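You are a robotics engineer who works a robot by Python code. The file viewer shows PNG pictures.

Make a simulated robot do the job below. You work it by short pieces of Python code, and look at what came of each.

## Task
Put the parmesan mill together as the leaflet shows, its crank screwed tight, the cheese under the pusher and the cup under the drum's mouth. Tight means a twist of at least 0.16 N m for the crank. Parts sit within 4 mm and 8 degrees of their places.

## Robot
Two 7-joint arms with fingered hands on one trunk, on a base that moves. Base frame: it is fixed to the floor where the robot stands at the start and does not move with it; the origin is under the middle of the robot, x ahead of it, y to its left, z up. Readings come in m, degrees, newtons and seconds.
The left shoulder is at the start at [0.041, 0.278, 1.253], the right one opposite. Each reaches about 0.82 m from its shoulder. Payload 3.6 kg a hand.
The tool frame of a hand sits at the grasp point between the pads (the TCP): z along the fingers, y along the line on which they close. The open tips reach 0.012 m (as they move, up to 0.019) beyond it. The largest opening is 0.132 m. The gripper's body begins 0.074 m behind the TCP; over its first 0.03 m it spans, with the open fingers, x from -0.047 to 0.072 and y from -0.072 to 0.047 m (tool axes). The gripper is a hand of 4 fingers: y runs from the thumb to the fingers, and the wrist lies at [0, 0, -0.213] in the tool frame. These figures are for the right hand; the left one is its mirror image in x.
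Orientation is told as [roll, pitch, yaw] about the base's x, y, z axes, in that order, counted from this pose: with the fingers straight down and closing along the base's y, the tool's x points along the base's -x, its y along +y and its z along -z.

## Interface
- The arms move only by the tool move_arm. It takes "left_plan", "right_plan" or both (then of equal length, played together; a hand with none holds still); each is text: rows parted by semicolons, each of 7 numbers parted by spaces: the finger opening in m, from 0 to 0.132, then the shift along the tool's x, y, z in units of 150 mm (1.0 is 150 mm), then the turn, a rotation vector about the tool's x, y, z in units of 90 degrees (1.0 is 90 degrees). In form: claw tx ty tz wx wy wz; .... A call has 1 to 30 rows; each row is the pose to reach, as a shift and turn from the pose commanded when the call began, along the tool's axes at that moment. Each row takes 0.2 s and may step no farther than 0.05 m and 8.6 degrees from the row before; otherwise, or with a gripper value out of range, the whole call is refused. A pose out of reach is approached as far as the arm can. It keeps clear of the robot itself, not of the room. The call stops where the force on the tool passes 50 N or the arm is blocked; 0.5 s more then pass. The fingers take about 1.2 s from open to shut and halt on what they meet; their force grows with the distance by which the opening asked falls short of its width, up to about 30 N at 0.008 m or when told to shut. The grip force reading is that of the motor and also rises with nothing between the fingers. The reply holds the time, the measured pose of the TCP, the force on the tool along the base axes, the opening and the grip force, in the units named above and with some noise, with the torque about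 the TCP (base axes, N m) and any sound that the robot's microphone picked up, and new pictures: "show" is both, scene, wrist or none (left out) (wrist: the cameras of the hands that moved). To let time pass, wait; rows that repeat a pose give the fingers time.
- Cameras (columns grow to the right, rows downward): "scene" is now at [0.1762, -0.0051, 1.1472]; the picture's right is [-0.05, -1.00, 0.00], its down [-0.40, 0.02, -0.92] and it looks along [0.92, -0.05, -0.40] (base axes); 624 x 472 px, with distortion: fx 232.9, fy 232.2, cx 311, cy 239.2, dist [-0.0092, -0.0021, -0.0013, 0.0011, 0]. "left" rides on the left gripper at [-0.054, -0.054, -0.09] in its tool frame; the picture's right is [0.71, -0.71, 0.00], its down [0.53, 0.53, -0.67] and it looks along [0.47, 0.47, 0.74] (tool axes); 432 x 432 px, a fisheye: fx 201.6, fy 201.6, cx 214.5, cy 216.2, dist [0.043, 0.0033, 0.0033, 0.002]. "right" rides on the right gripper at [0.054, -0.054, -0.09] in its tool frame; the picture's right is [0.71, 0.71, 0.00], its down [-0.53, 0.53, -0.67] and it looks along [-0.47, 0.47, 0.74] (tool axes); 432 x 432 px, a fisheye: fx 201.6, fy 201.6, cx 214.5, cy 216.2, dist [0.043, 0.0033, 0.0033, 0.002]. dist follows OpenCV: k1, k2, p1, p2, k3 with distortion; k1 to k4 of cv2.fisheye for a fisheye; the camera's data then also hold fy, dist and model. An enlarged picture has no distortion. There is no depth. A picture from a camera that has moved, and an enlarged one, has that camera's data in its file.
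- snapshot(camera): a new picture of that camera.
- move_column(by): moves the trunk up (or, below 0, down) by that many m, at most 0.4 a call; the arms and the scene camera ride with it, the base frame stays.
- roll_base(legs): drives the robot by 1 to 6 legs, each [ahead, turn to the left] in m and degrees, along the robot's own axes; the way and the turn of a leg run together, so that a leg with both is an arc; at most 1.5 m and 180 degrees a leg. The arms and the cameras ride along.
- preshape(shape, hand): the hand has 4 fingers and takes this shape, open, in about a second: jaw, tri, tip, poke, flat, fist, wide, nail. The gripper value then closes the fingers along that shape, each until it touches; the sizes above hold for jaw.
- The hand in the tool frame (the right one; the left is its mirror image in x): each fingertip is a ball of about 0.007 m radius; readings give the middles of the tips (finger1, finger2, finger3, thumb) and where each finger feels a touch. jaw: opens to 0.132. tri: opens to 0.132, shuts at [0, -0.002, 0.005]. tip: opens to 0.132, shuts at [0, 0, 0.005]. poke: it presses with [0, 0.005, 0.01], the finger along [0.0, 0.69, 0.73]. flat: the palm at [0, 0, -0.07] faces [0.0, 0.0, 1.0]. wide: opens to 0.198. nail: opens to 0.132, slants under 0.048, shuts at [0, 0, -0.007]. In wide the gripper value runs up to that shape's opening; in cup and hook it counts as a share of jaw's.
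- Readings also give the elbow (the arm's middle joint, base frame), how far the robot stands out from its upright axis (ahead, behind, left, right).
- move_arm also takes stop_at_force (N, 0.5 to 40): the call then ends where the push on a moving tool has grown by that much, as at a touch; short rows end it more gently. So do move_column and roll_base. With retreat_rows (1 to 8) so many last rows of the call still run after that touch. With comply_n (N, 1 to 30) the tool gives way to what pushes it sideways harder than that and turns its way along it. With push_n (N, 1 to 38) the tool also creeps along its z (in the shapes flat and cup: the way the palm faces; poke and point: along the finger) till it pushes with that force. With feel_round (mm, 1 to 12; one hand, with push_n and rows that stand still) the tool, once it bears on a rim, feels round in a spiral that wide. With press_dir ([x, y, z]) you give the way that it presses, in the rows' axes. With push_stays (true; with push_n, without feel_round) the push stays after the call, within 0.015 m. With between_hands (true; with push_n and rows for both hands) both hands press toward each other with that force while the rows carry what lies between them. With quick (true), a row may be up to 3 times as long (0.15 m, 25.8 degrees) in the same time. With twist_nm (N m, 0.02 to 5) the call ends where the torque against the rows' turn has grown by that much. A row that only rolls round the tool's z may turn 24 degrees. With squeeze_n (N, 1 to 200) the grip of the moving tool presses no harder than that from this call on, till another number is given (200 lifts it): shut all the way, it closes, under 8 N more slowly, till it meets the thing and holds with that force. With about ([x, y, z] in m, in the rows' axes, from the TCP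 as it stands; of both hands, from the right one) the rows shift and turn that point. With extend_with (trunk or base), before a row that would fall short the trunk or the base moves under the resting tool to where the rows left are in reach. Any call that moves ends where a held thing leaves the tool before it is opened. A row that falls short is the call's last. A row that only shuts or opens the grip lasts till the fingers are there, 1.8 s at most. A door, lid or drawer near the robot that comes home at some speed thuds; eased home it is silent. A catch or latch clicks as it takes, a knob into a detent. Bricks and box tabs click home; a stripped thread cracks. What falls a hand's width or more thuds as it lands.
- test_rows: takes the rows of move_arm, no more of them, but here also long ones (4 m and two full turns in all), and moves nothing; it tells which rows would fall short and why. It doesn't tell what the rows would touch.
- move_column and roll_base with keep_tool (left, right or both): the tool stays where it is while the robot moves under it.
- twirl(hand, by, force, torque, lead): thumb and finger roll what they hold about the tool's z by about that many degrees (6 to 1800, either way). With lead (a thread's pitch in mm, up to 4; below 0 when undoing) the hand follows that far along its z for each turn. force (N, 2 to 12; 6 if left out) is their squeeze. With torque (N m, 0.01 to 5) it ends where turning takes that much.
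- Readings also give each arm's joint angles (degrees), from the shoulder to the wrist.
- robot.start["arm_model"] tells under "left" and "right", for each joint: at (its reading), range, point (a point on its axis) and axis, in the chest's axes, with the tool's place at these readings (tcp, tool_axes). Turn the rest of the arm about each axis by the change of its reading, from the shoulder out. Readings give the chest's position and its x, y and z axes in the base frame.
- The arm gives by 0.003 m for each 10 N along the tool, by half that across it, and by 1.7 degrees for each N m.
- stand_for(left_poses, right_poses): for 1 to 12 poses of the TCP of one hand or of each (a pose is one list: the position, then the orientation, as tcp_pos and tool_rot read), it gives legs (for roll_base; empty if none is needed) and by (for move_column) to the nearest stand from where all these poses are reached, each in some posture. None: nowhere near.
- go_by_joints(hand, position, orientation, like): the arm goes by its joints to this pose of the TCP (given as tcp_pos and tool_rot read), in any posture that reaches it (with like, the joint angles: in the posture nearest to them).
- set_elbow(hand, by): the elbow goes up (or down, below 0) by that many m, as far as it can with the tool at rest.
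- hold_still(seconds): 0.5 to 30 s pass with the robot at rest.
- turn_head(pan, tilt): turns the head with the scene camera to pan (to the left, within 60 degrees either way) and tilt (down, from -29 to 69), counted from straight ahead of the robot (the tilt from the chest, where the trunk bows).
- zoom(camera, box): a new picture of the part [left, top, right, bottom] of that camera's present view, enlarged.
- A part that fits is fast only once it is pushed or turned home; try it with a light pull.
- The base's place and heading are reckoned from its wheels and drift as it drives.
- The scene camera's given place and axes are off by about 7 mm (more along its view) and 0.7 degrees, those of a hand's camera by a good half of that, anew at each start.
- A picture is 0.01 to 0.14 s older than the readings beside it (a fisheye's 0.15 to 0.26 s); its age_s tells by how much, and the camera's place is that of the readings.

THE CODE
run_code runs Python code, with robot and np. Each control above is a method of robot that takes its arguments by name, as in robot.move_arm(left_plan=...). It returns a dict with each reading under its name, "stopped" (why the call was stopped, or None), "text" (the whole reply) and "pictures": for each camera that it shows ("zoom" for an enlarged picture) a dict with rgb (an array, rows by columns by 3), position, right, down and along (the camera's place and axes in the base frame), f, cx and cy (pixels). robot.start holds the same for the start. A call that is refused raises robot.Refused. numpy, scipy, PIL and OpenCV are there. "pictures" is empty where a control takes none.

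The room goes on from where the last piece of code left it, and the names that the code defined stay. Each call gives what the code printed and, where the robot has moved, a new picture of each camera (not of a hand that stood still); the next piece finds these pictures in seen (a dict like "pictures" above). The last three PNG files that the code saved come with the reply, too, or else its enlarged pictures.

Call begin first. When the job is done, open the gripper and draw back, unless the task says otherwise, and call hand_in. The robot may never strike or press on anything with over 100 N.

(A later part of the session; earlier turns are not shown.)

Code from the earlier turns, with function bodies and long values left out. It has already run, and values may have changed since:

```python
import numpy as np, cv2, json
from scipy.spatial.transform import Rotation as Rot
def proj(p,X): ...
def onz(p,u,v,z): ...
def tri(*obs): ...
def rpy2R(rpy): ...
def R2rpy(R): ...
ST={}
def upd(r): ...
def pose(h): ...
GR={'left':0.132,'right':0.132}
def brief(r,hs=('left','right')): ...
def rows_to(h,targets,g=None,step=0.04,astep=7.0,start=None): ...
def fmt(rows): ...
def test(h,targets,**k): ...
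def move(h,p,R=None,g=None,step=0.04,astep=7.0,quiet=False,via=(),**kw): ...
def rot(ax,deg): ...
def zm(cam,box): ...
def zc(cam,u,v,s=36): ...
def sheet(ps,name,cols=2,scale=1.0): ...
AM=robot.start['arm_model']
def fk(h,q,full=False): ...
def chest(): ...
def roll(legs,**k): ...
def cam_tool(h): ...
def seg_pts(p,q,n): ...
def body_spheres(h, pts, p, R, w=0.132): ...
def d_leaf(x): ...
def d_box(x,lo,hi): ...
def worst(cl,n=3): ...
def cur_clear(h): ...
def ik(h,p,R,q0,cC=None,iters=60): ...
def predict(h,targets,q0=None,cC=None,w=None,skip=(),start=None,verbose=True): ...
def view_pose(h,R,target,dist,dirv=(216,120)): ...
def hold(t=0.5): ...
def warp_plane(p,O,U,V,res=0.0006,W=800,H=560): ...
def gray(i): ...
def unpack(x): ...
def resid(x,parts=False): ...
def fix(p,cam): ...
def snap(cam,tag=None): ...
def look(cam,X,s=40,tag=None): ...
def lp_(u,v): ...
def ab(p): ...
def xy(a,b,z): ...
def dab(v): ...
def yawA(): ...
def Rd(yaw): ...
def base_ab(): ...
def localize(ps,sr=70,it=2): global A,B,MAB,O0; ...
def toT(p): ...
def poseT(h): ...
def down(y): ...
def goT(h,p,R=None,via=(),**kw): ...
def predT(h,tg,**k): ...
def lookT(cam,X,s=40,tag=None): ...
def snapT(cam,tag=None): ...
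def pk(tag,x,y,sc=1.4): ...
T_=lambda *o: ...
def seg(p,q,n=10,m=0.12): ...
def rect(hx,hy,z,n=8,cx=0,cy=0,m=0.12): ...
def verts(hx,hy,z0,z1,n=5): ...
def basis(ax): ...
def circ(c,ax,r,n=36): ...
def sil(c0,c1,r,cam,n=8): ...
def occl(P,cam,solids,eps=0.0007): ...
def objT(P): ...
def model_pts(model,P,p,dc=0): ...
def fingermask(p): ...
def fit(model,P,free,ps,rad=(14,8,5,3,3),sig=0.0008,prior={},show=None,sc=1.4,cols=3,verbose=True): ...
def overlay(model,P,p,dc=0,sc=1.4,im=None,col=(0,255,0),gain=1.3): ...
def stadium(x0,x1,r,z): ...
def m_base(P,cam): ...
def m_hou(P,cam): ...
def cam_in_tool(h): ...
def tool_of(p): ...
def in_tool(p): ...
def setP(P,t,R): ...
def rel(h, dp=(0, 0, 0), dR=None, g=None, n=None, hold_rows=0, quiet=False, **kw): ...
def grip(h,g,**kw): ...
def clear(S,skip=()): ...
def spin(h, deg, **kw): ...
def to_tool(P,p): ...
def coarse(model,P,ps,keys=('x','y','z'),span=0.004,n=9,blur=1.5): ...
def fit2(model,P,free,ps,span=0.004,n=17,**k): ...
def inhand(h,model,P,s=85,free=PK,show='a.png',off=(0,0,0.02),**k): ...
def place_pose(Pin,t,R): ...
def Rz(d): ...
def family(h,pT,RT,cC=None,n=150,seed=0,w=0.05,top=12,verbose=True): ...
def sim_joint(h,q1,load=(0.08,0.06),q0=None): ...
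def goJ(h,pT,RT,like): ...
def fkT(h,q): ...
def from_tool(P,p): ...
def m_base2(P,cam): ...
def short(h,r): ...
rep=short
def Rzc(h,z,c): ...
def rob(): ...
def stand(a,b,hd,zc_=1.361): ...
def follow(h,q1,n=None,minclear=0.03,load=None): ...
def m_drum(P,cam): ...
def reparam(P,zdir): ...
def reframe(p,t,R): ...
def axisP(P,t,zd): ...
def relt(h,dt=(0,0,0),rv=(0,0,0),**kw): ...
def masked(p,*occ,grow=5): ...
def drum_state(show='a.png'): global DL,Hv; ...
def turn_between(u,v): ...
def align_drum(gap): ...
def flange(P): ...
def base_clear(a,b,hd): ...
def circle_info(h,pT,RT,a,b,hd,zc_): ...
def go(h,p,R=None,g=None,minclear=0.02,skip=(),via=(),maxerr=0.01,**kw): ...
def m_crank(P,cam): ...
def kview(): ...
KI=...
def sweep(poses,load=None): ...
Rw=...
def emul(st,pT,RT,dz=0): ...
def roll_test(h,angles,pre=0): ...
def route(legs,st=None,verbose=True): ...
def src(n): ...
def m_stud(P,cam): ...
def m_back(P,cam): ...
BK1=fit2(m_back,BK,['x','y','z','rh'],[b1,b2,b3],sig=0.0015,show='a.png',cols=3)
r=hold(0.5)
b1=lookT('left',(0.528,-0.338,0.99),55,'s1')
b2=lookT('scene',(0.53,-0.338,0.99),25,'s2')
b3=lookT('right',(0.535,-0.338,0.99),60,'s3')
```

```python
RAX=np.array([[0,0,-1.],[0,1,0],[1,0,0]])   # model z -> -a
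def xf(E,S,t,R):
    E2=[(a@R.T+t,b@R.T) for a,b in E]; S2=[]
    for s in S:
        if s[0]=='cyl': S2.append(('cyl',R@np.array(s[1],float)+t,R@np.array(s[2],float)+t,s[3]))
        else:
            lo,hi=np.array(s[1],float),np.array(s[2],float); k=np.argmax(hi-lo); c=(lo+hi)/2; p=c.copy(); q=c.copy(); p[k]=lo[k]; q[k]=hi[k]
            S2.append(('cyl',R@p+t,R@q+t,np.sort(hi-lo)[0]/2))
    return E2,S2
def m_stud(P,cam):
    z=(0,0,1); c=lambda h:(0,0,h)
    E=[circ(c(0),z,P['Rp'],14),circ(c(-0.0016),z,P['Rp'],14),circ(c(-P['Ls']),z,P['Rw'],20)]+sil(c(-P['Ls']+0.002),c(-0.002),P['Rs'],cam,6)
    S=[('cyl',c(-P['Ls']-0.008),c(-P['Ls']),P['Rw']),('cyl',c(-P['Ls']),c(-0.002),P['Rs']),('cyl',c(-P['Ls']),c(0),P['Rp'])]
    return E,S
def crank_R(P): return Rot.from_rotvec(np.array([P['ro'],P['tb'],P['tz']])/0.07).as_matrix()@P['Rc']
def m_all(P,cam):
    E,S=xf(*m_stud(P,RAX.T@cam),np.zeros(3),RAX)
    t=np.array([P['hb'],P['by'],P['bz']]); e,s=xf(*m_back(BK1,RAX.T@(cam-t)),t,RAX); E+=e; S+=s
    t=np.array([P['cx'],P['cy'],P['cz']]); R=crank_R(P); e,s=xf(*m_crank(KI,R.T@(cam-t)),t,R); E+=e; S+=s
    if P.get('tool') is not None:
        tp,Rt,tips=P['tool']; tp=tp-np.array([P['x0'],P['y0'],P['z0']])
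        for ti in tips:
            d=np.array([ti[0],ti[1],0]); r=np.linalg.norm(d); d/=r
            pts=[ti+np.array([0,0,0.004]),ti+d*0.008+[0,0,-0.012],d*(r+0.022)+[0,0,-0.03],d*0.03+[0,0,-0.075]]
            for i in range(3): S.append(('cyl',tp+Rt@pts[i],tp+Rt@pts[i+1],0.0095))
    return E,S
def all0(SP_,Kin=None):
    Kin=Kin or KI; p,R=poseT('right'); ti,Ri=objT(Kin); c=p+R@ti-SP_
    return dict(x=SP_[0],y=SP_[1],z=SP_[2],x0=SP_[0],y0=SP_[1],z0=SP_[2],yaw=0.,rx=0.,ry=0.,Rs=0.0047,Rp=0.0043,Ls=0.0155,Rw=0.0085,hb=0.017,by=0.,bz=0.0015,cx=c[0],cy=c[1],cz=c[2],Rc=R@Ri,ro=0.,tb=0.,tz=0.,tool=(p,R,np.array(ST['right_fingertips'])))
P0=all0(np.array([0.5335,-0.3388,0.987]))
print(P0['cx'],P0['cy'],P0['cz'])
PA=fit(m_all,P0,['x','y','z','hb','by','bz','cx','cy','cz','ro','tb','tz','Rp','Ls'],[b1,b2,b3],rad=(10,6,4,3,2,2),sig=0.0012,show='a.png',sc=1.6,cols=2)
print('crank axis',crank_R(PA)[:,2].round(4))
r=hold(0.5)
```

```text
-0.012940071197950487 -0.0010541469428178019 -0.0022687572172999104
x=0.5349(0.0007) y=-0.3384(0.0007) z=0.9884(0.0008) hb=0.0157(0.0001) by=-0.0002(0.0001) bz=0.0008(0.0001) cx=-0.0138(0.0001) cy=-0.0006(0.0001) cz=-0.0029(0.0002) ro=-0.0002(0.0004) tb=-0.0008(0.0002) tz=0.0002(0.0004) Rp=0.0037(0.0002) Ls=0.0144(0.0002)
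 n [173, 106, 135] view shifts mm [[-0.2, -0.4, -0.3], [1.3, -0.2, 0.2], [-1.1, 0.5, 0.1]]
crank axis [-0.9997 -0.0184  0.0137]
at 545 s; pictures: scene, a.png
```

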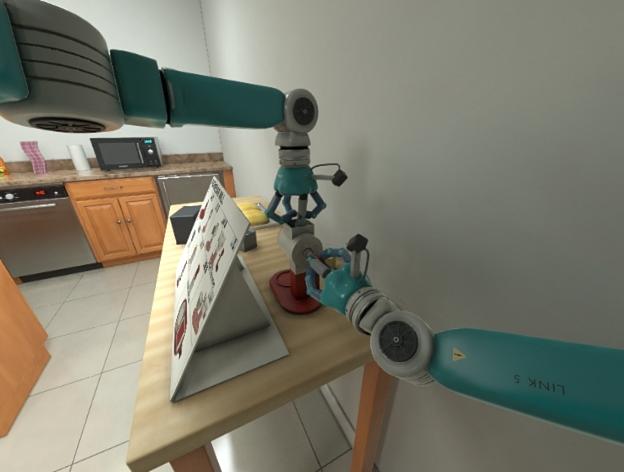

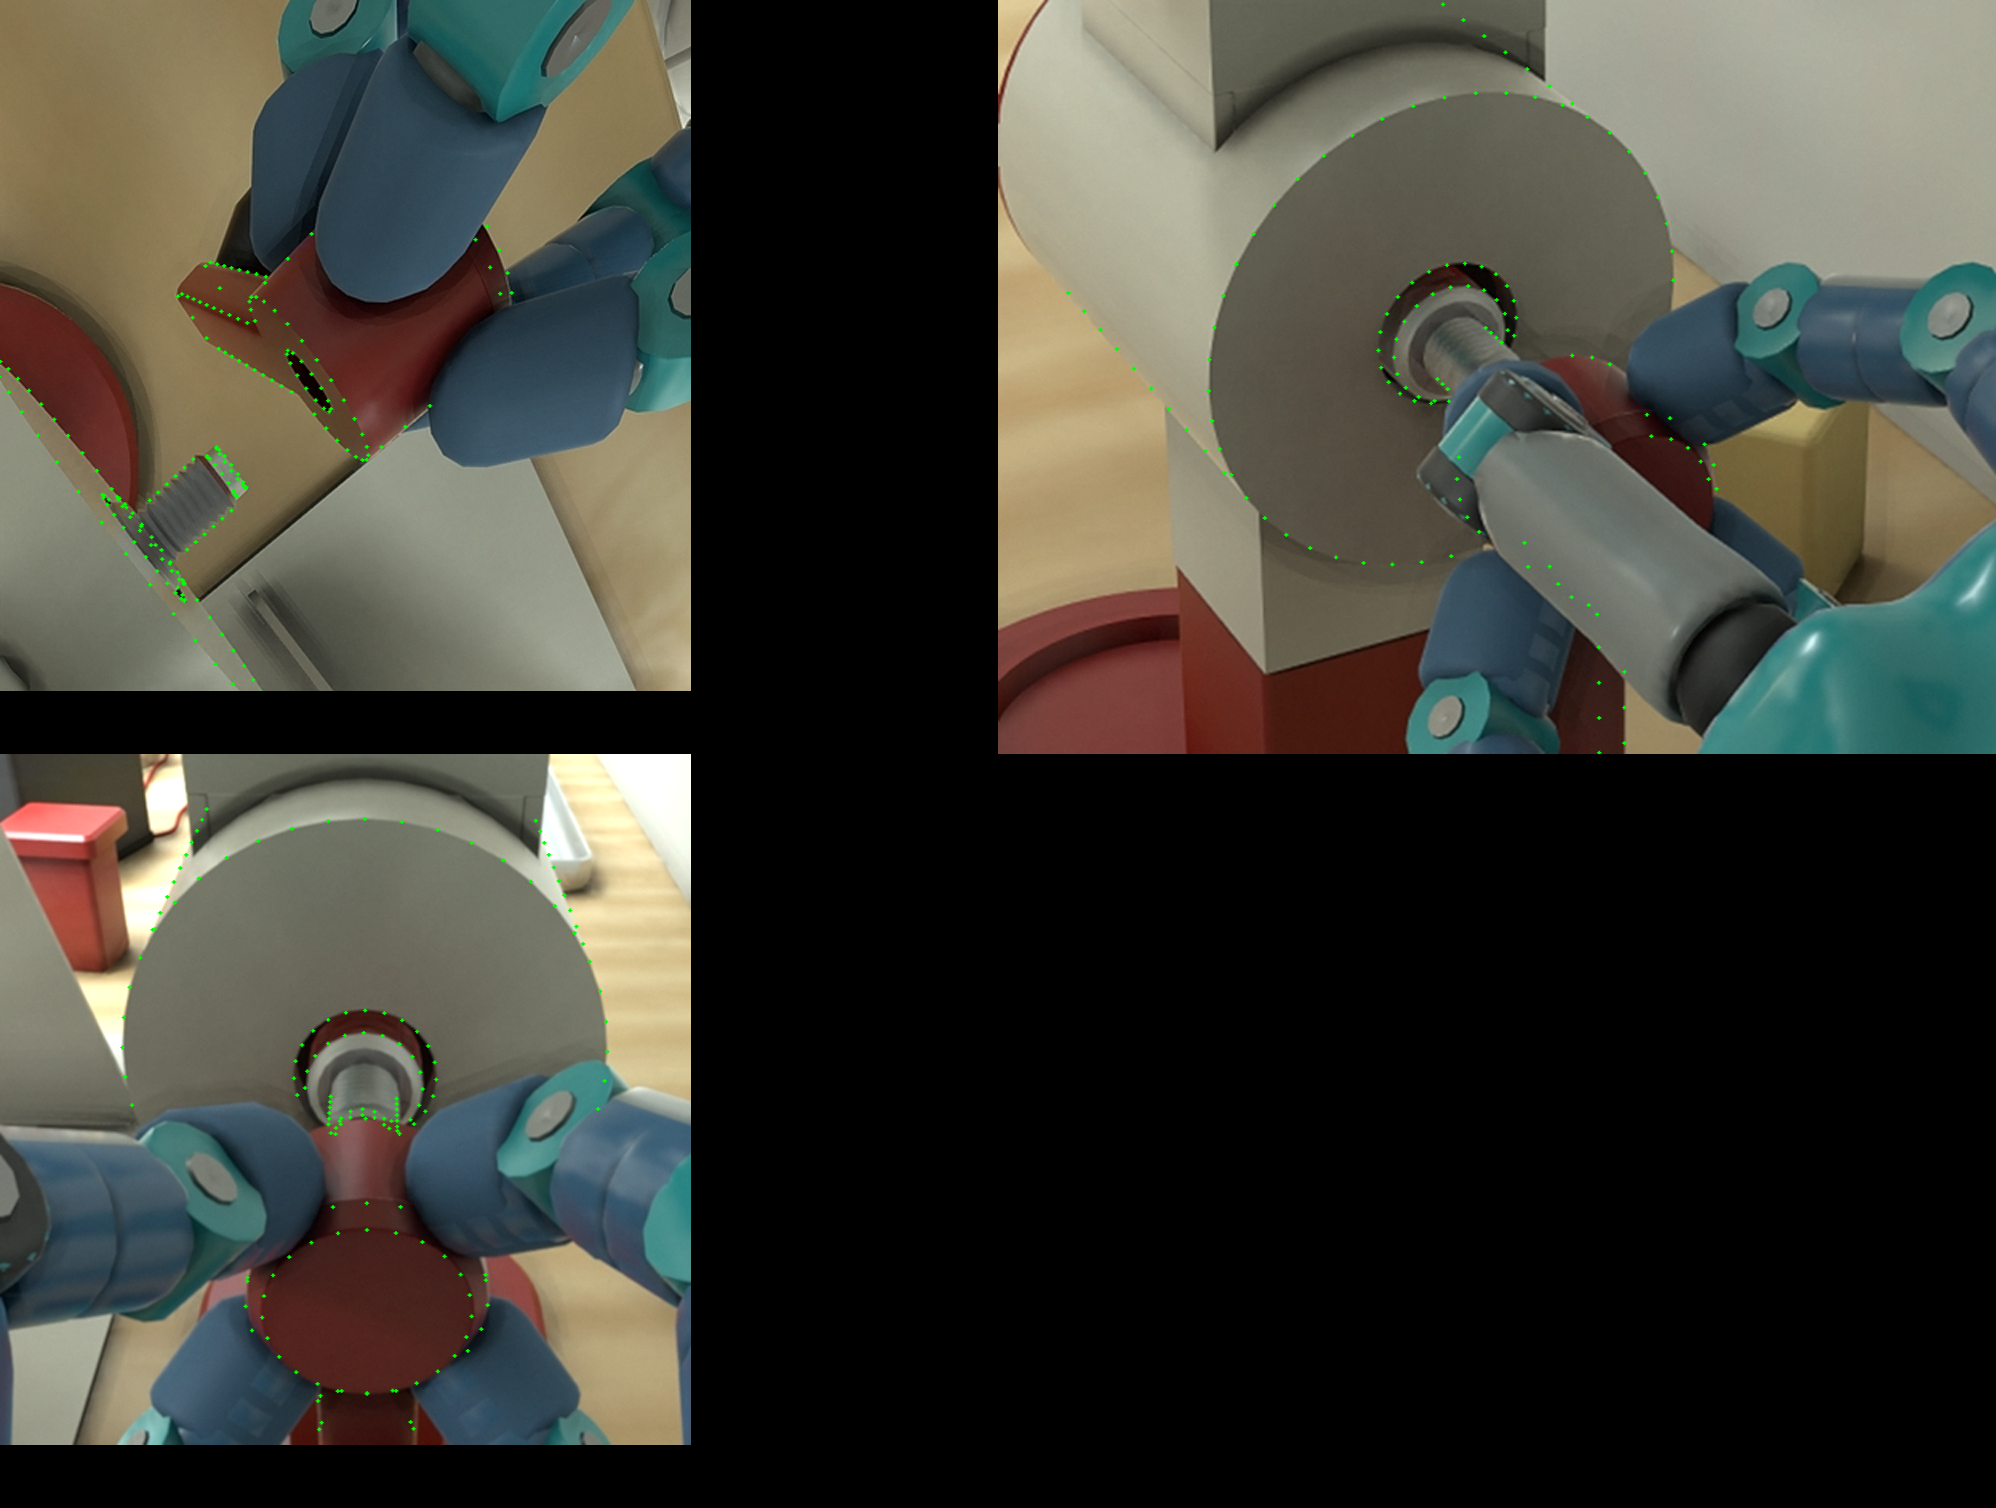

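```python
print(AM['right']['range'])
r=rel('right',(0.003,0.0006,0.0029),n=2)
roll_test('right',[-60,-70,200,240,260])
r=spin('right',-65,per=10)
def meas(show='a.png',P=None,free=['x','y','z','hb','by','bz','cx','cy','cz','ro','tb','tz'],Kin=None,dc=(0,0,0)):
    global b1,b2,b3
    r=hold(0.5); rep('left',r); rep('right',r)
    b1=lookT('left',(0.528,-0.338,0.99),55,'s1'); b2=lookT('scene',(0.53,-0.338,0.99),25,'s2'); b3=lookT('right',(0.535,-0.338,0.99),60,'s3')
    P0=all0(objT(PA)[0],Kin); P0.update({k:PA[k] for k in('Rp','Ls','hb','by','bz')})
    for k,d in zip(('cx','cy','cz'),dc): P0[k]+=d
    print('start',np.round([P0['cx'],P0['cy'],P0['cz']],4))
    P=fit(m_all,P0,free,[b1,b2,b3],rad=(10,6,4,3,2,2),sig=0.0012,show=None)
    if show: sheet([overlay(m_all,P,v,0,1.0) for v in (b1,b2,b3)],'c.png',3)
    print('crank axis',crank_R(P)[:,2].round(4))
    return P
def meas(show='a.png',free=['x','y','z','hb','by','bz','cx','cy','cz','ro','tb','tz'],Kin=None,dc=(0,0,0)):
    global b1,b2,b3
    r=hold(0.5); rep('left',r); rep('right',r)
    b1=lookT('left',(0.528,-0.338,0.99),55,'s1'); b2=lookT('scene',(0.53,-0.338,0.99),25,'s2'); b3=lookT('right',(0.535,-0.338,0.99),60,'s3')
    P0=all0(objT(PA)[0],Kin); P0.update({k:PA[k] for k in('Rp','Ls','hb','by','bz')})
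    for k,d in zip(('cx','cy','cz'),dc): P0[k]+=d
    print('start',np.round([P0['cx'],P0['cy'],P0['cz']],4))
    P=fit(m_all,P0,free,[b1,b2,b3],rad=(10,6,4,3,2,2),sig=0.0012,show=show,sc=1.05,cols=3)
    print('crank axis',crank_R(P)[:,2].round(4))
    return P
PB=meas()
```

```text
[[-66.0, 170.0], [-23.0, 147.0], [-147.0, 147.0], [2.0, 144.0], [-164.0, 164.0], [-115.0, 115.0], [-172.0, 172.0]]
right [ 0.5055 -0.34    0.9898] rpy [-90.1  45.1  90.3] F [-0.1  0.3 -1.4] T [-0.03  0.01  0.  ] w 0.0273 gf 23.7  
-60 every row is in reach
-70 every row is in reach
200 every row is in reach
240 every row is in reach
260 every row is in reach
right [ 0.505  -0.3395  0.9895] rpy [ 90.1  69.7 -89.8] F [0.2 0.4 0. ] T [-0.02 -0.    0.02] w 0.0273 gf 24.1  
  q [56.3, 6.0, -89.2, 61.3, -68.4, -36.5, -153.7]
left [ 0.5963 -0.3369  1.0298] rpy [  0.2  -0.3 -90.1] F [ 0.4  1.  11.1] T [-0.01  0.    0.  ] w 0.0001 gf 0.0  
right [ 0.5051 -0.3397  0.9895] rpy [ 89.8  70.1 -89.8] F [ 0.2 -0.1 -0.4] T [-0.02  0.02  0.  ] w 0.0273 gf 24.4  
start [-0.0125 -0.0021  0.0007]
x=0.5348(0.0007) y=-0.3382(0.0007) z=0.9877(0.0007) hb=0.0158(0.0001) by=-0.0004(0.0001) bz=0.0009(0.0001) cx=-0.0124(0.0001) cy=-0.0018(0.0001) cz=0.0015(0.0002) ro=0.0007(0.0005) tb=-0.0004(0.0003) tz=0.0006(0.0002)
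 n [153, 111, 110] view shifts mm [[-0.1, 0.1, 0.8], [1.2, -0.1, -0.4], [-1.0, -0.0, -0.4]]
crank axis [-0.9999  0.0039  0.0134]
at 549 s; pictures: scene, right, a.png
```

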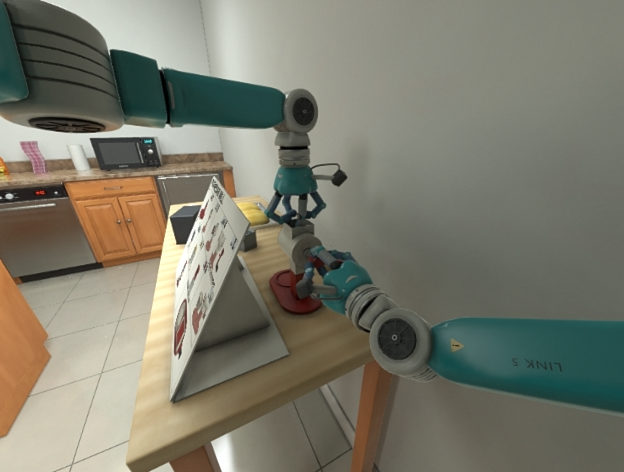

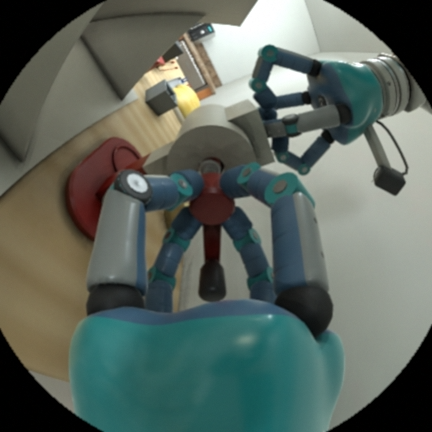

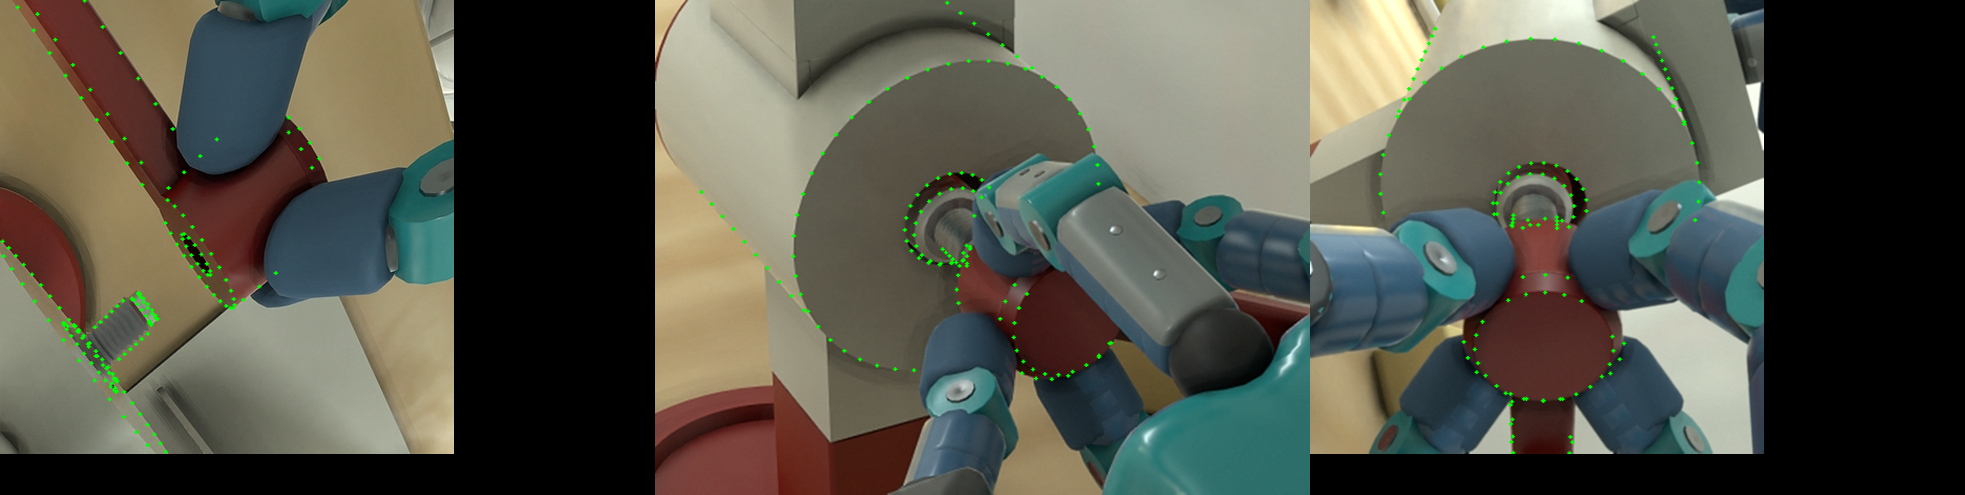

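```python
r=rel('right',(0.008,0.0018,-0.0013),n=3)
PB=meas()
```

```text
right [ 0.5132 -0.3374  0.9888] rpy [ 89.8  69.9 -90. ] F [ 0.9 -0.1 -0.1] T [-0.02 -0.01 -0.01] w 0.0273 gf 23.8  
left [ 0.5962 -0.337   1.0297] rpy [  0.1  -0.3 -90.1] F [ 0.2  0.5 11.3] T [-0.01 -0.02 -0.02] w 0.0001 gf 0.0  
right [ 0.5131 -0.3373  0.989 ] rpy [ 89.9  70.  -89.8] F [ 0.  -0.5 -0.3] T [-0.02  0.03  0.01] w 0.0273 gf 23.6  
start [-0.0046  0.0003  0.0002]
x=0.5347(0.0007) y=-0.3382(0.0007) z=0.9874(0.0008) hb=0.0158(0.0001) by=-0.0005(0.0001) bz=0.0009(0.0002) cx=-0.0041(0.0001) cy=0.0009(0.0002) cz=0.0002(0.0003) ro=0.0002(0.0003) tb=0.0003(0.0004) tz=0.0003(0.0002)
 n [161, 88, 94] view shifts mm [[-0.2, 0.1, 0.5], [1.0, -0.0, -0.7], [-0.7, -0.0, 0.2]]
crank axis [-0.9997  0.01    0.0241]
at 550 s; pictures: scene, right, a.png
```

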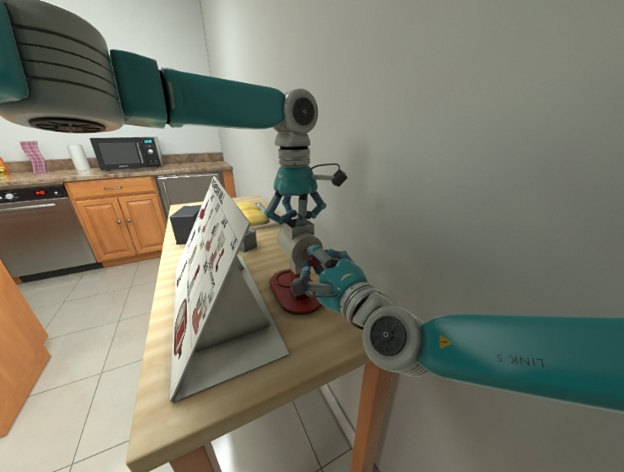

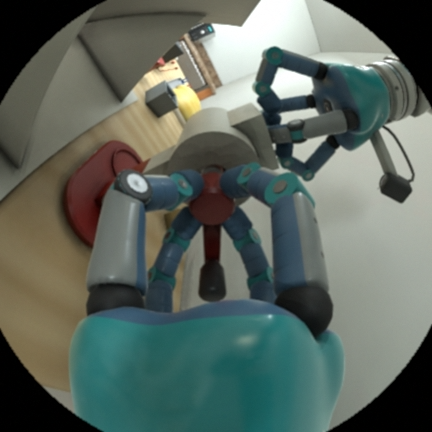

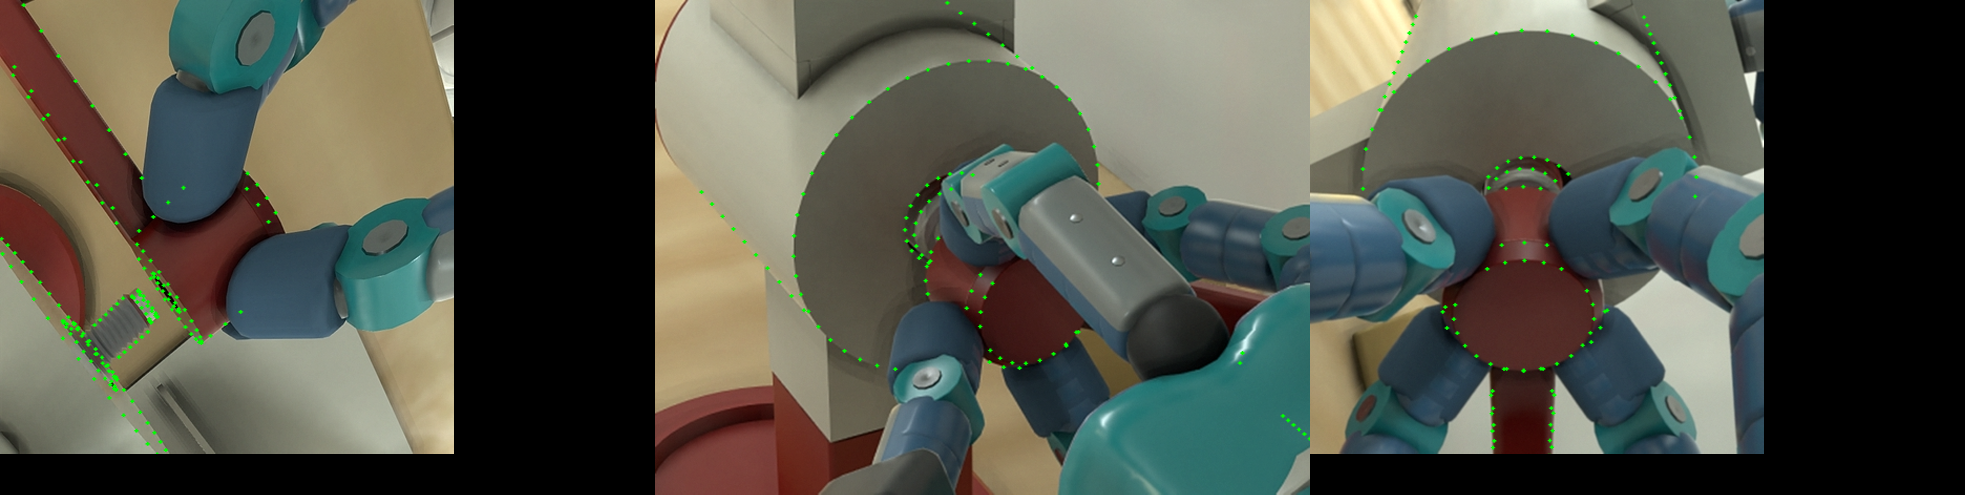

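```python
r=rel('right',(0.002,-0.0007,-0.0002),n=2)
r=rel('right',(0.008,0,0),n=12,stop_at_force=2)
print(r['text'][-600:])
PB=meas()
```

```text
right [ 0.5142 -0.3382  0.9879] rpy [ 89.9  70.  -89.8] F [ 0.7  0.  -1. ] T [-0.02 -0.01  0.02] w 0.0273 gf 24.0  
right [ 0.5227 -0.3384  0.9893] rpy [ 89.9  70.  -89.8] F [-0.2 -0.1  0.2] T [ 0.02  0.04 -0.01] w 0.0273 gf 23.7  
ight_touch: [[0.0132, 0.0003, 0.0034], [-0.0001, 0.0139, 0.0034], [-0.0142, -0.0001, 0.0033], [-0.0001, -0.0138, 0.0027]]
right_joint angles: [57.6, 2.0, -89.3, 54.0, -71.1, -35.1, -148.6]
right_elbow: [0.1929, -0.3344, 1.1286]
right joints allow a turn about the tool's z of: [320.0, -40.0]
trunk travel left (down, up): [-0.581, 0.095]
robot x, y, heading: [0.0054, -0.0301, -20.5]
stands out: [0.649, 0.259, 0.425, 0.35]
chest position: [0.0069, -0.0291, 1.305]
chest axes: [[0.9371, -0.3491, -0.0021], [0.3491, 0.9371, 0.0002], [0.0019, -0.0009, 1.0]]
head pan, tilt: [19.9, 24.9]
stops so far: 1
left [ 0.5983 -0.3376  1.0293] rpy [  0.1  -0.3 -90.1] F [ 0.4  0.8 11.1] T [ 0.   -0.01  0.  ] w 0.0001 gf 0.1  
right [ 0.5227 -0.3382  0.9891] rpy [ 89.9  70.  -89.8] F [-0.4 -0.1 -0.4] T [0.   0.01 0.  ] w 0.0273 gf 24.1  
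start [ 0.005  -0.0006  0.0003]
x=0.5347(0.0007) y=-0.3373(0.0008) z=0.9842(0.0013) hb=0.0156(0.0002) by=-0.0015(0.0004) bz=0.0047(0.0011) cx=0.0053(0.0002) cy=-0.0007(0.0004) cz=0.0038(0.0011) ro=0.0001(0.0003) tb=0.0006(0.0004) tz=0.0015(0.0003)
 n [133, 77, 82] view shifts mm [[-0.4, 0.2, 0.7], [1.0, -0.3, -0.0], [-0.6, 0.1, -0.6]]
crank axis [-0.9996 -0.0069  0.0276]
at 555 s; pictures: scene, right, a.png
```

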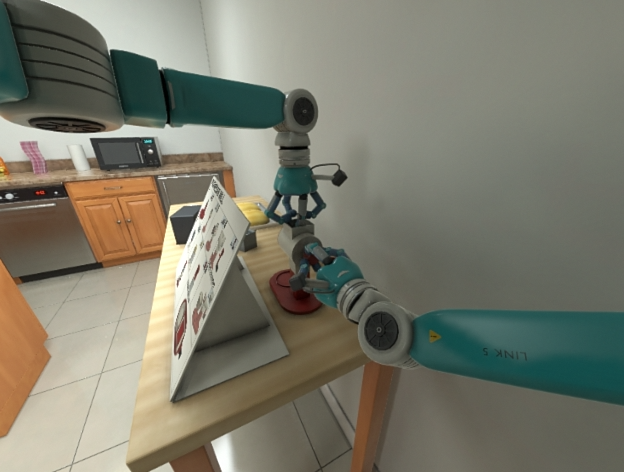

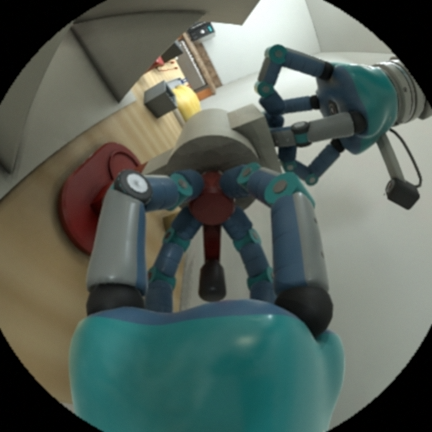

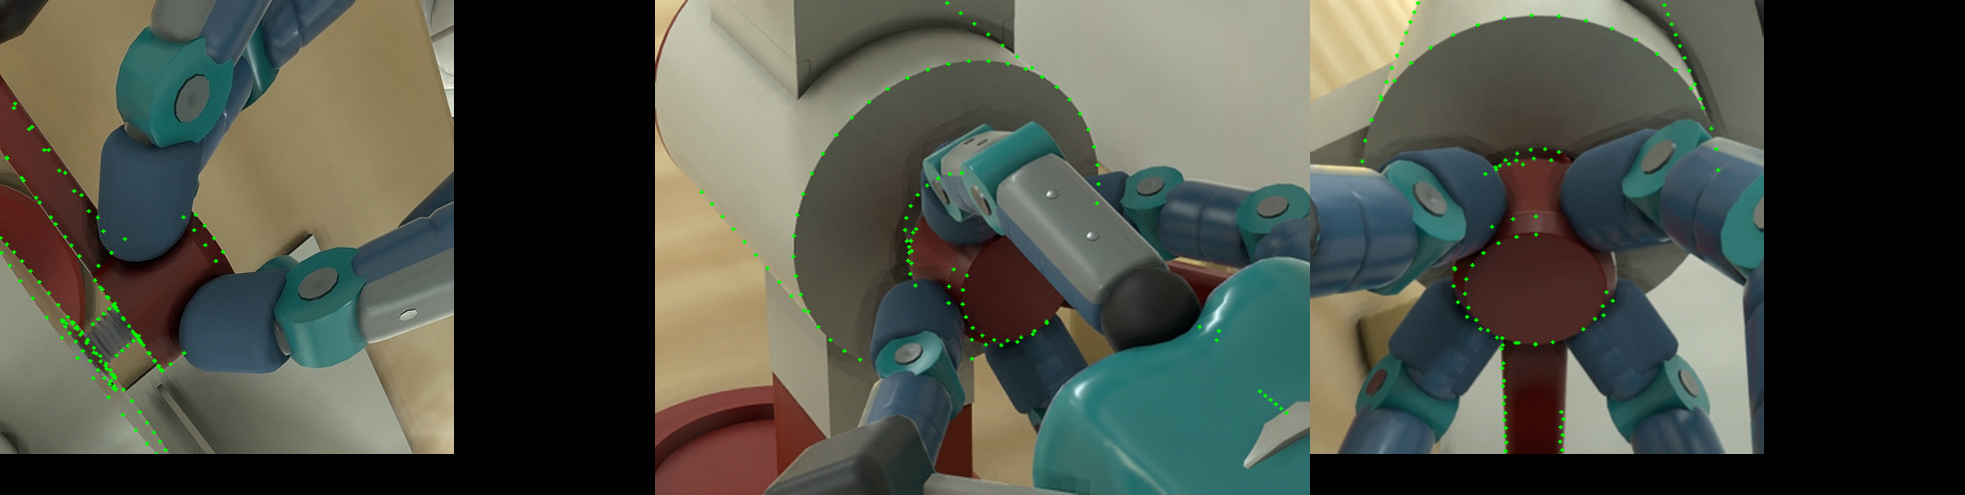

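```python
r=rel('right',(0.007,0,0),n=14,stop_at_force=2)
FR=['x','y','z','cx','cy','cz','ro','tb','tz']
PB=meas(free=FR)
```

```text
right [ 0.5274 -0.3382  0.9876] rpy [ 90.   69.9 -89.8] F [ 1.6 -0.7  1.2] T [-0.   -0.03 -0.01] w 0.0272 gf 24.2 stopped in row 8 (right hand): the force on the tool changed by as much as was asked; the  
left [ 0.5981 -0.3379  1.031 ] rpy [  0.   -0.4 -90.1] F [1.1 1.3 5.2] T [ 0.02  0.02 -0.01] w 0.0001 gf 0.1  
right [ 0.5274 -0.3382  0.9877] rpy [ 89.8  70.1 -90. ] F [ 1.2 -0.1  0.1] T [ 0.03 -0.   -0.03] w 0.0272 gf 23.9  
start [ 0.0097 -0.0006 -0.0011]
x=0.5351(0.0007) y=-0.3388(0.0007) z=0.9880(0.0007) cx=0.0091(0.0001) cy=0.0004(0.0001) cz=-0.0002(0.0001) ro=0.0002(0.0002) tb=-0.0006(0.0004) tz=0.0016(0.0003)
 n [120, 76, 97] view shifts mm [[-1.0, 0.0, 1.2], [1.1, -0.4, -0.1], [-0.2, 0.4, -1.0]]
crank axis [-0.9999 -0.0062  0.0106]
at 557 s; pictures: scene, right, a.png
```

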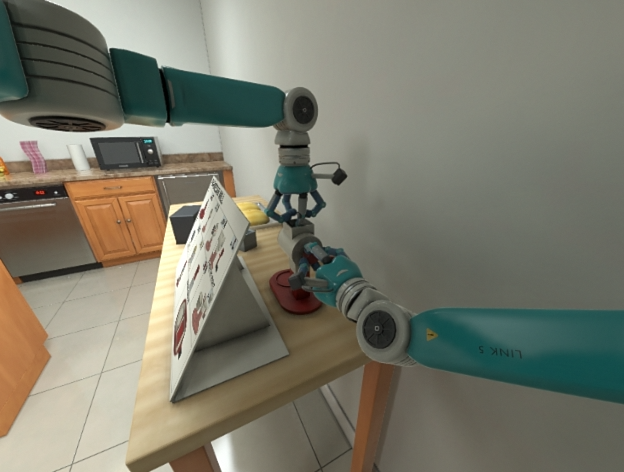

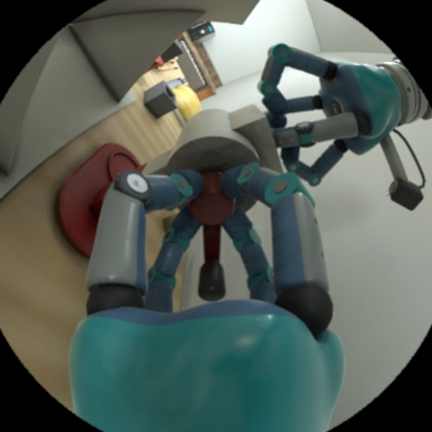

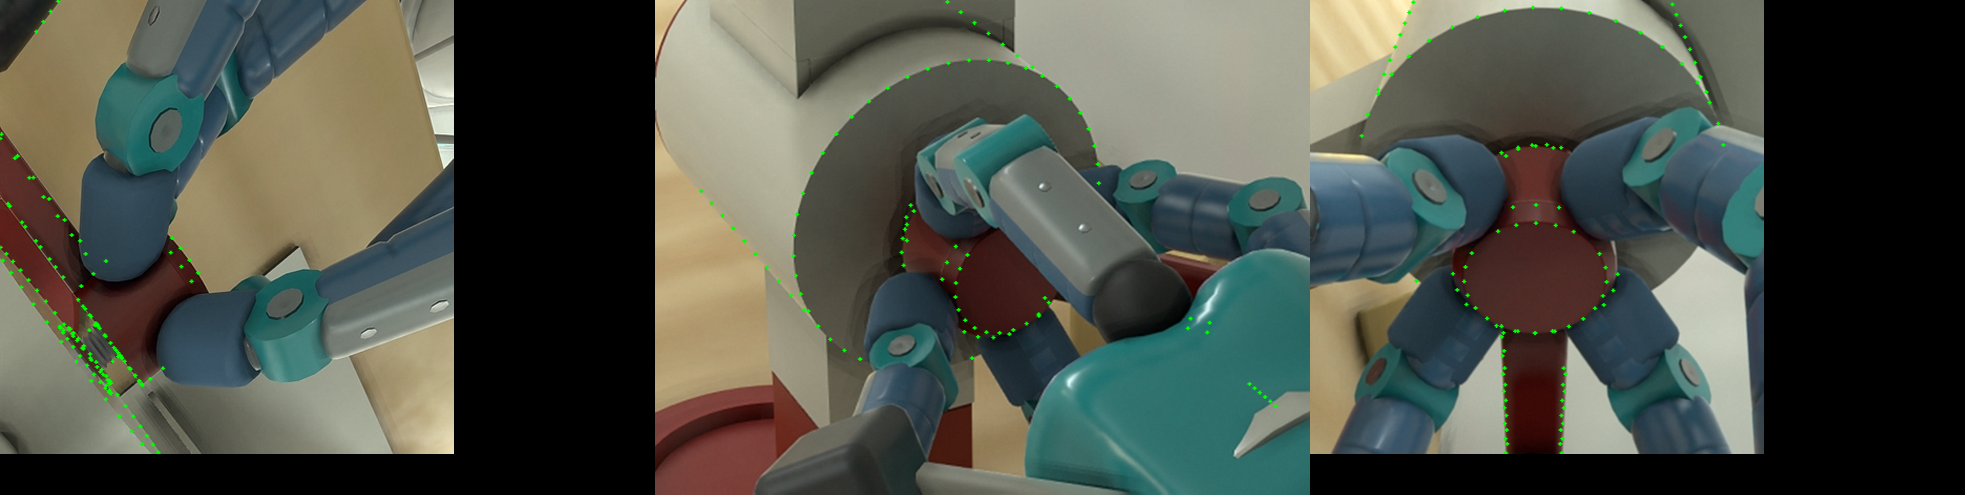

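```python
def lpress(target=12,tries=4):
    for i in range(tries):
        r=hold(0.5); F=dab(r.get('left_mean force',r['left_contact_force']))
        if abs(F[2]-target)<1.3 and abs(F[0])<1.6 and abs(F[1])<1.6: break
        d=np.array([F[0]*0.00013*(abs(F[0])>1),F[1]*0.00013*(abs(F[1])>1),-(target-F[2])*0.0003])
        rel('left',np.clip(d,-0.002,0.002),n=2,hold_rows=1,quiet=True)
    r=hold(0.5); rep('left',r); rep('right',r)
lpress(12)
n0=lookT('left',(0.595,-0.338,1.02),50,'n1')
r=spin('right',64,per=8,push_n=2,twist_nm=0.12,about=[-0.0007,0.0007,0])
r=hold(0.5); rep('left',r); rep('right',r)
n1=lookT('left',(0.595,-0.338,1.02),50,'n1'); b1=lookT('left',(0.54,-0.338,0.99),35,'s1')
sheet([n0,n1,b1],'a.png',3)
```

```text
left [ 0.5987 -0.3379  1.0284] rpy [  0.3  -0.6 -90.1] F [ 0.4  0.8 12.3] T [ 0.   -0.02 -0.03] w 0.0001 gf 0.1  
right [ 0.5256 -0.3376  0.9888] rpy [ 90.   70.1 -89.9] F [-0.2 -0.3 -0.8] T [0.05 0.03 0.01] w 0.0272 gf 23.9  
right [ 0.5271 -0.3392  0.9891] rpy [-89.8  46.1  90.1] F [-1.3 -0.  -2.5] T [-0.04 -0.03 -0.01] w 0.0273 gf 24.6  
  q [53.7, 0.8, -81.3, 52.6, -78.0, -30.2, -86.4]
left [ 0.5987 -0.338   1.028 ] rpy [  0.3  -0.6 -90.1] F [ 1.1 -0.1 11.7] T [ 0.02 -0.03  0.  ] w 0.0001 gf 0.1  
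right [ 0.5271 -0.3392  0.9891] rpy [-89.9  46.4  90.1] F [-0.7  0.  -2.2] T [ 0.04 -0.02 -0.01] w 0.0273 gf 24.0
at 567 s; pictures: scene, right, a.png
```

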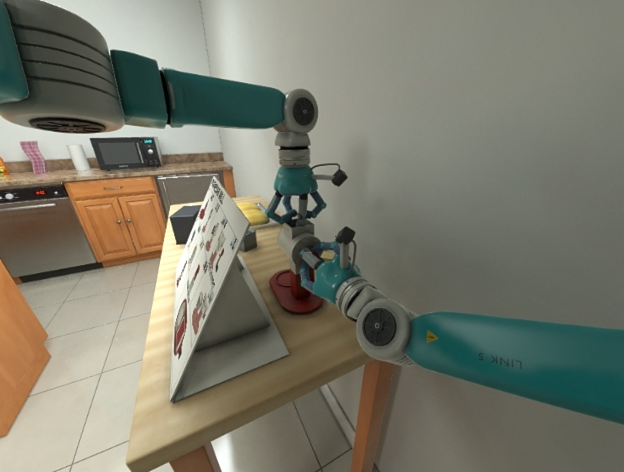

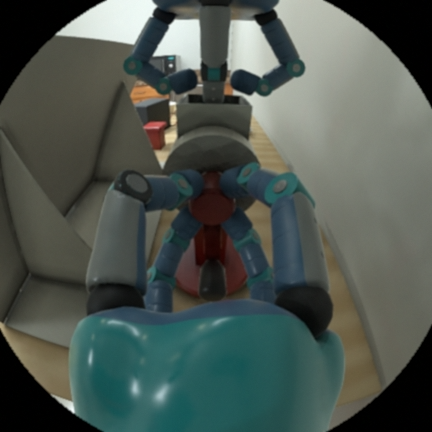

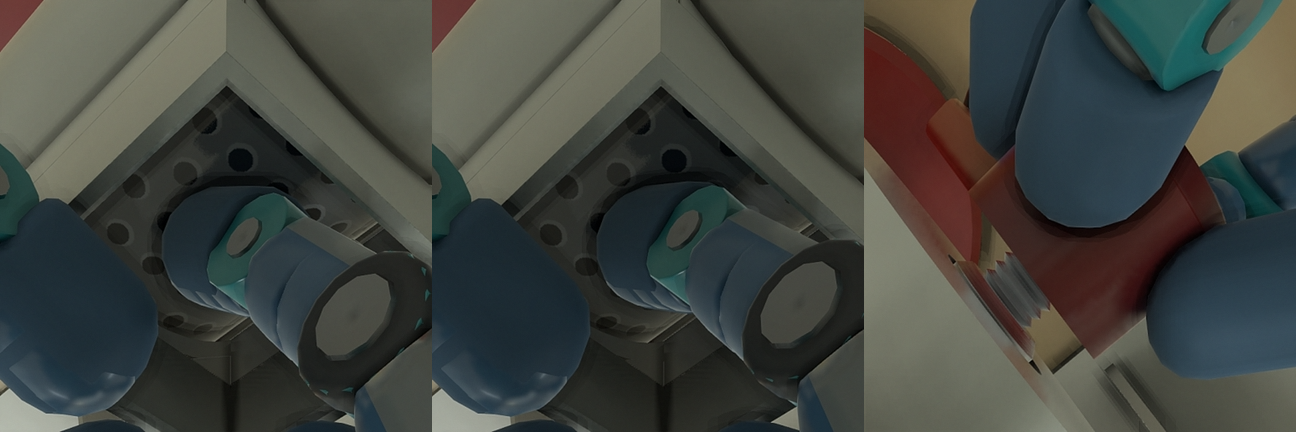

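```python
rel('right',(0,0,-0.0004),n=1,quiet=True)
def turn(deg,about=(-0.0007,0.0007,0),tw=0.12,push=2,per=8):
    kw=dict(twist_nm=tw)
    if push: kw['push_n']=push
    if about is not None: kw['about']=list(about)
    r=spin('right',deg,per=per,**kw)
    r2=hold(0.5); rep('left',r2); rep('right',r2); return r
r=turn(120)
n1=lookT('left',(0.595,-0.338,1.02),50,'n1'); b1=lookT('left',(0.54,-0.338,0.99),35,'s1'); b2=lookT('scene',(0.55,-0.338,1.03),40,'s2')
sheet([n1,b1,b2],'a.png',3)
```

```text
right [ 0.5279 -0.3403  0.9876] rpy [-89.8 -73.9  89.9] F [-1.  -3.1  2.9] T [-0.05 -0.01 -0.05] w 0.0273 gf 23.9  
  q [50.2, -0.3, -74.6, 51.3, -86.7, -26.1, 34.8]
left [ 0.5989 -0.338   1.0282] rpy [  0.2  -0.8 -89.9] F [ 2.4  0.3 11.9] T [ 0.01 -0.   -0.02] w 0.0001 gf 0.1  
right [ 0.5279 -0.3403  0.9876] rpy [-90.  -74.   90.1] F [-1.8 -2.3  2.6] T [-0.06  0.04 -0.01] w 0.0273 gf 24.0
at 571 s; pictures: scene, right, a.png
```

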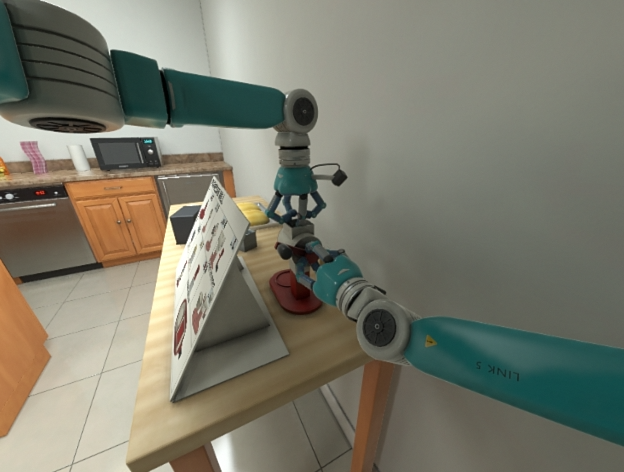

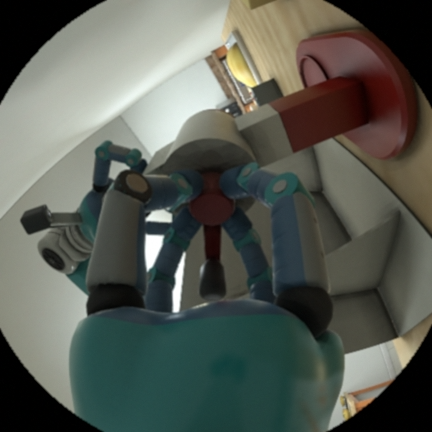

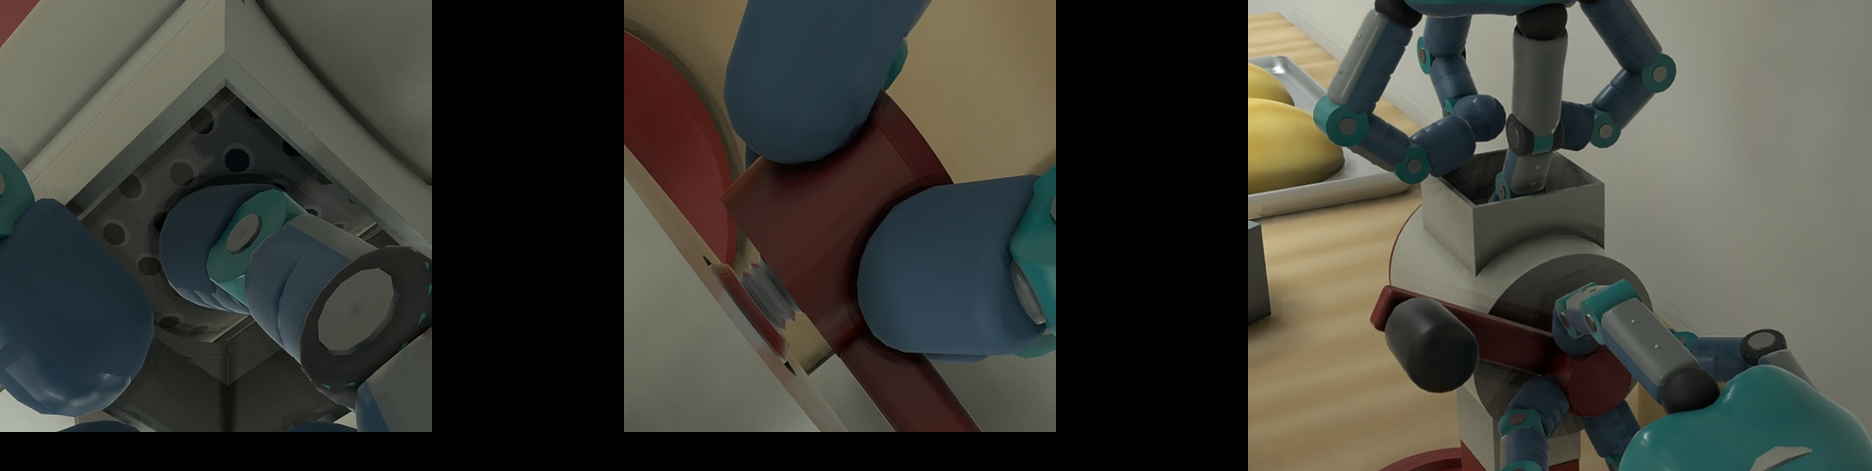

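```python
FB={'right':np.array([0.1,-0.1,-0.35]),'left':np.array([0.3,0,0])}
def force(h,t=0.5):
    r=hold(t); return dab(r.get(h+'_mean force',r[h+'_contact_force']))-FB[h], dab(r[h+'_wrist_torque'])
def centre(h='right',thr=1.2,tries=3,axial=False,k=0.0002):
    for i in range(tries):
        F,T=force(h)
        d=F*k; 
        if not axial: d[0]=0; F=F*[0,1,1]
        if np.linalg.norm(F)<thr: break
        rel(h,np.clip(d,-0.0012,0.0012),n=1,hold_rows=1,quiet=True)
    return F
def rollang():
    R=poseT('right')[1]; c=R@np.array([1,-1,0])/np.sqrt(2); return np.degrees(np.arctan2(-c[1],c[2]))
def turnq(deg,about=(-0.0005,0.0005,0),tw=0.12,push=2,per=8):
    kw=dict(twist_nm=tw)
    if push: kw['push_n']=push
    if about is not None: kw['about']=list(about)
    n=int(np.ceil(abs(deg)/per)); rows=[[GR['right'],0,0,0,0,0,deg*i/n/90] for i in range(1,n+1)]
    r=upd(robot.move_arm(right_plan=fmt(rows),**kw))
    ex={k:v for k,v in r.items() if k not in robot.start and 'allow a turn' not in k and k!='stops so far' and not k.endswith('_touch') and 'mean force' not in k}
    F,T=force('right'); FL=dab(ST['left_mean force']) if 'left_mean force' in ST else None
    print('roll %.0f'%rollang(),poseT('right')[0],'F',F.round(1),'T',T.round(2),'FL',None if FL is None else FL.round(1),'q7',r['right_joint angles'][6],r['stopped'] or '',ex or '')
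    return r
print(centre())
for d in (32,):
    r=turnq(d); print(centre())
b1=lookT('left',(0.545,-0.338,1.04),90,'s1'); b2=lookT('scene',(0.55,-0.338,1.03),40,'s2')
sheet([b1,b2],'a.png',3)
```

```text
[-0.     -0.1709 -0.37  ]
roll 151 [ 0.5283 -0.3404  0.9873] F [-2.5  1.1 -1.4] T [-0.04  0.08  0.03] FL [ 1.3  0.2 12.3] q7 67.4  
[-0.     -1.1987 -1.51  ]
at 579 s; pictures: scene, right, a.png
```

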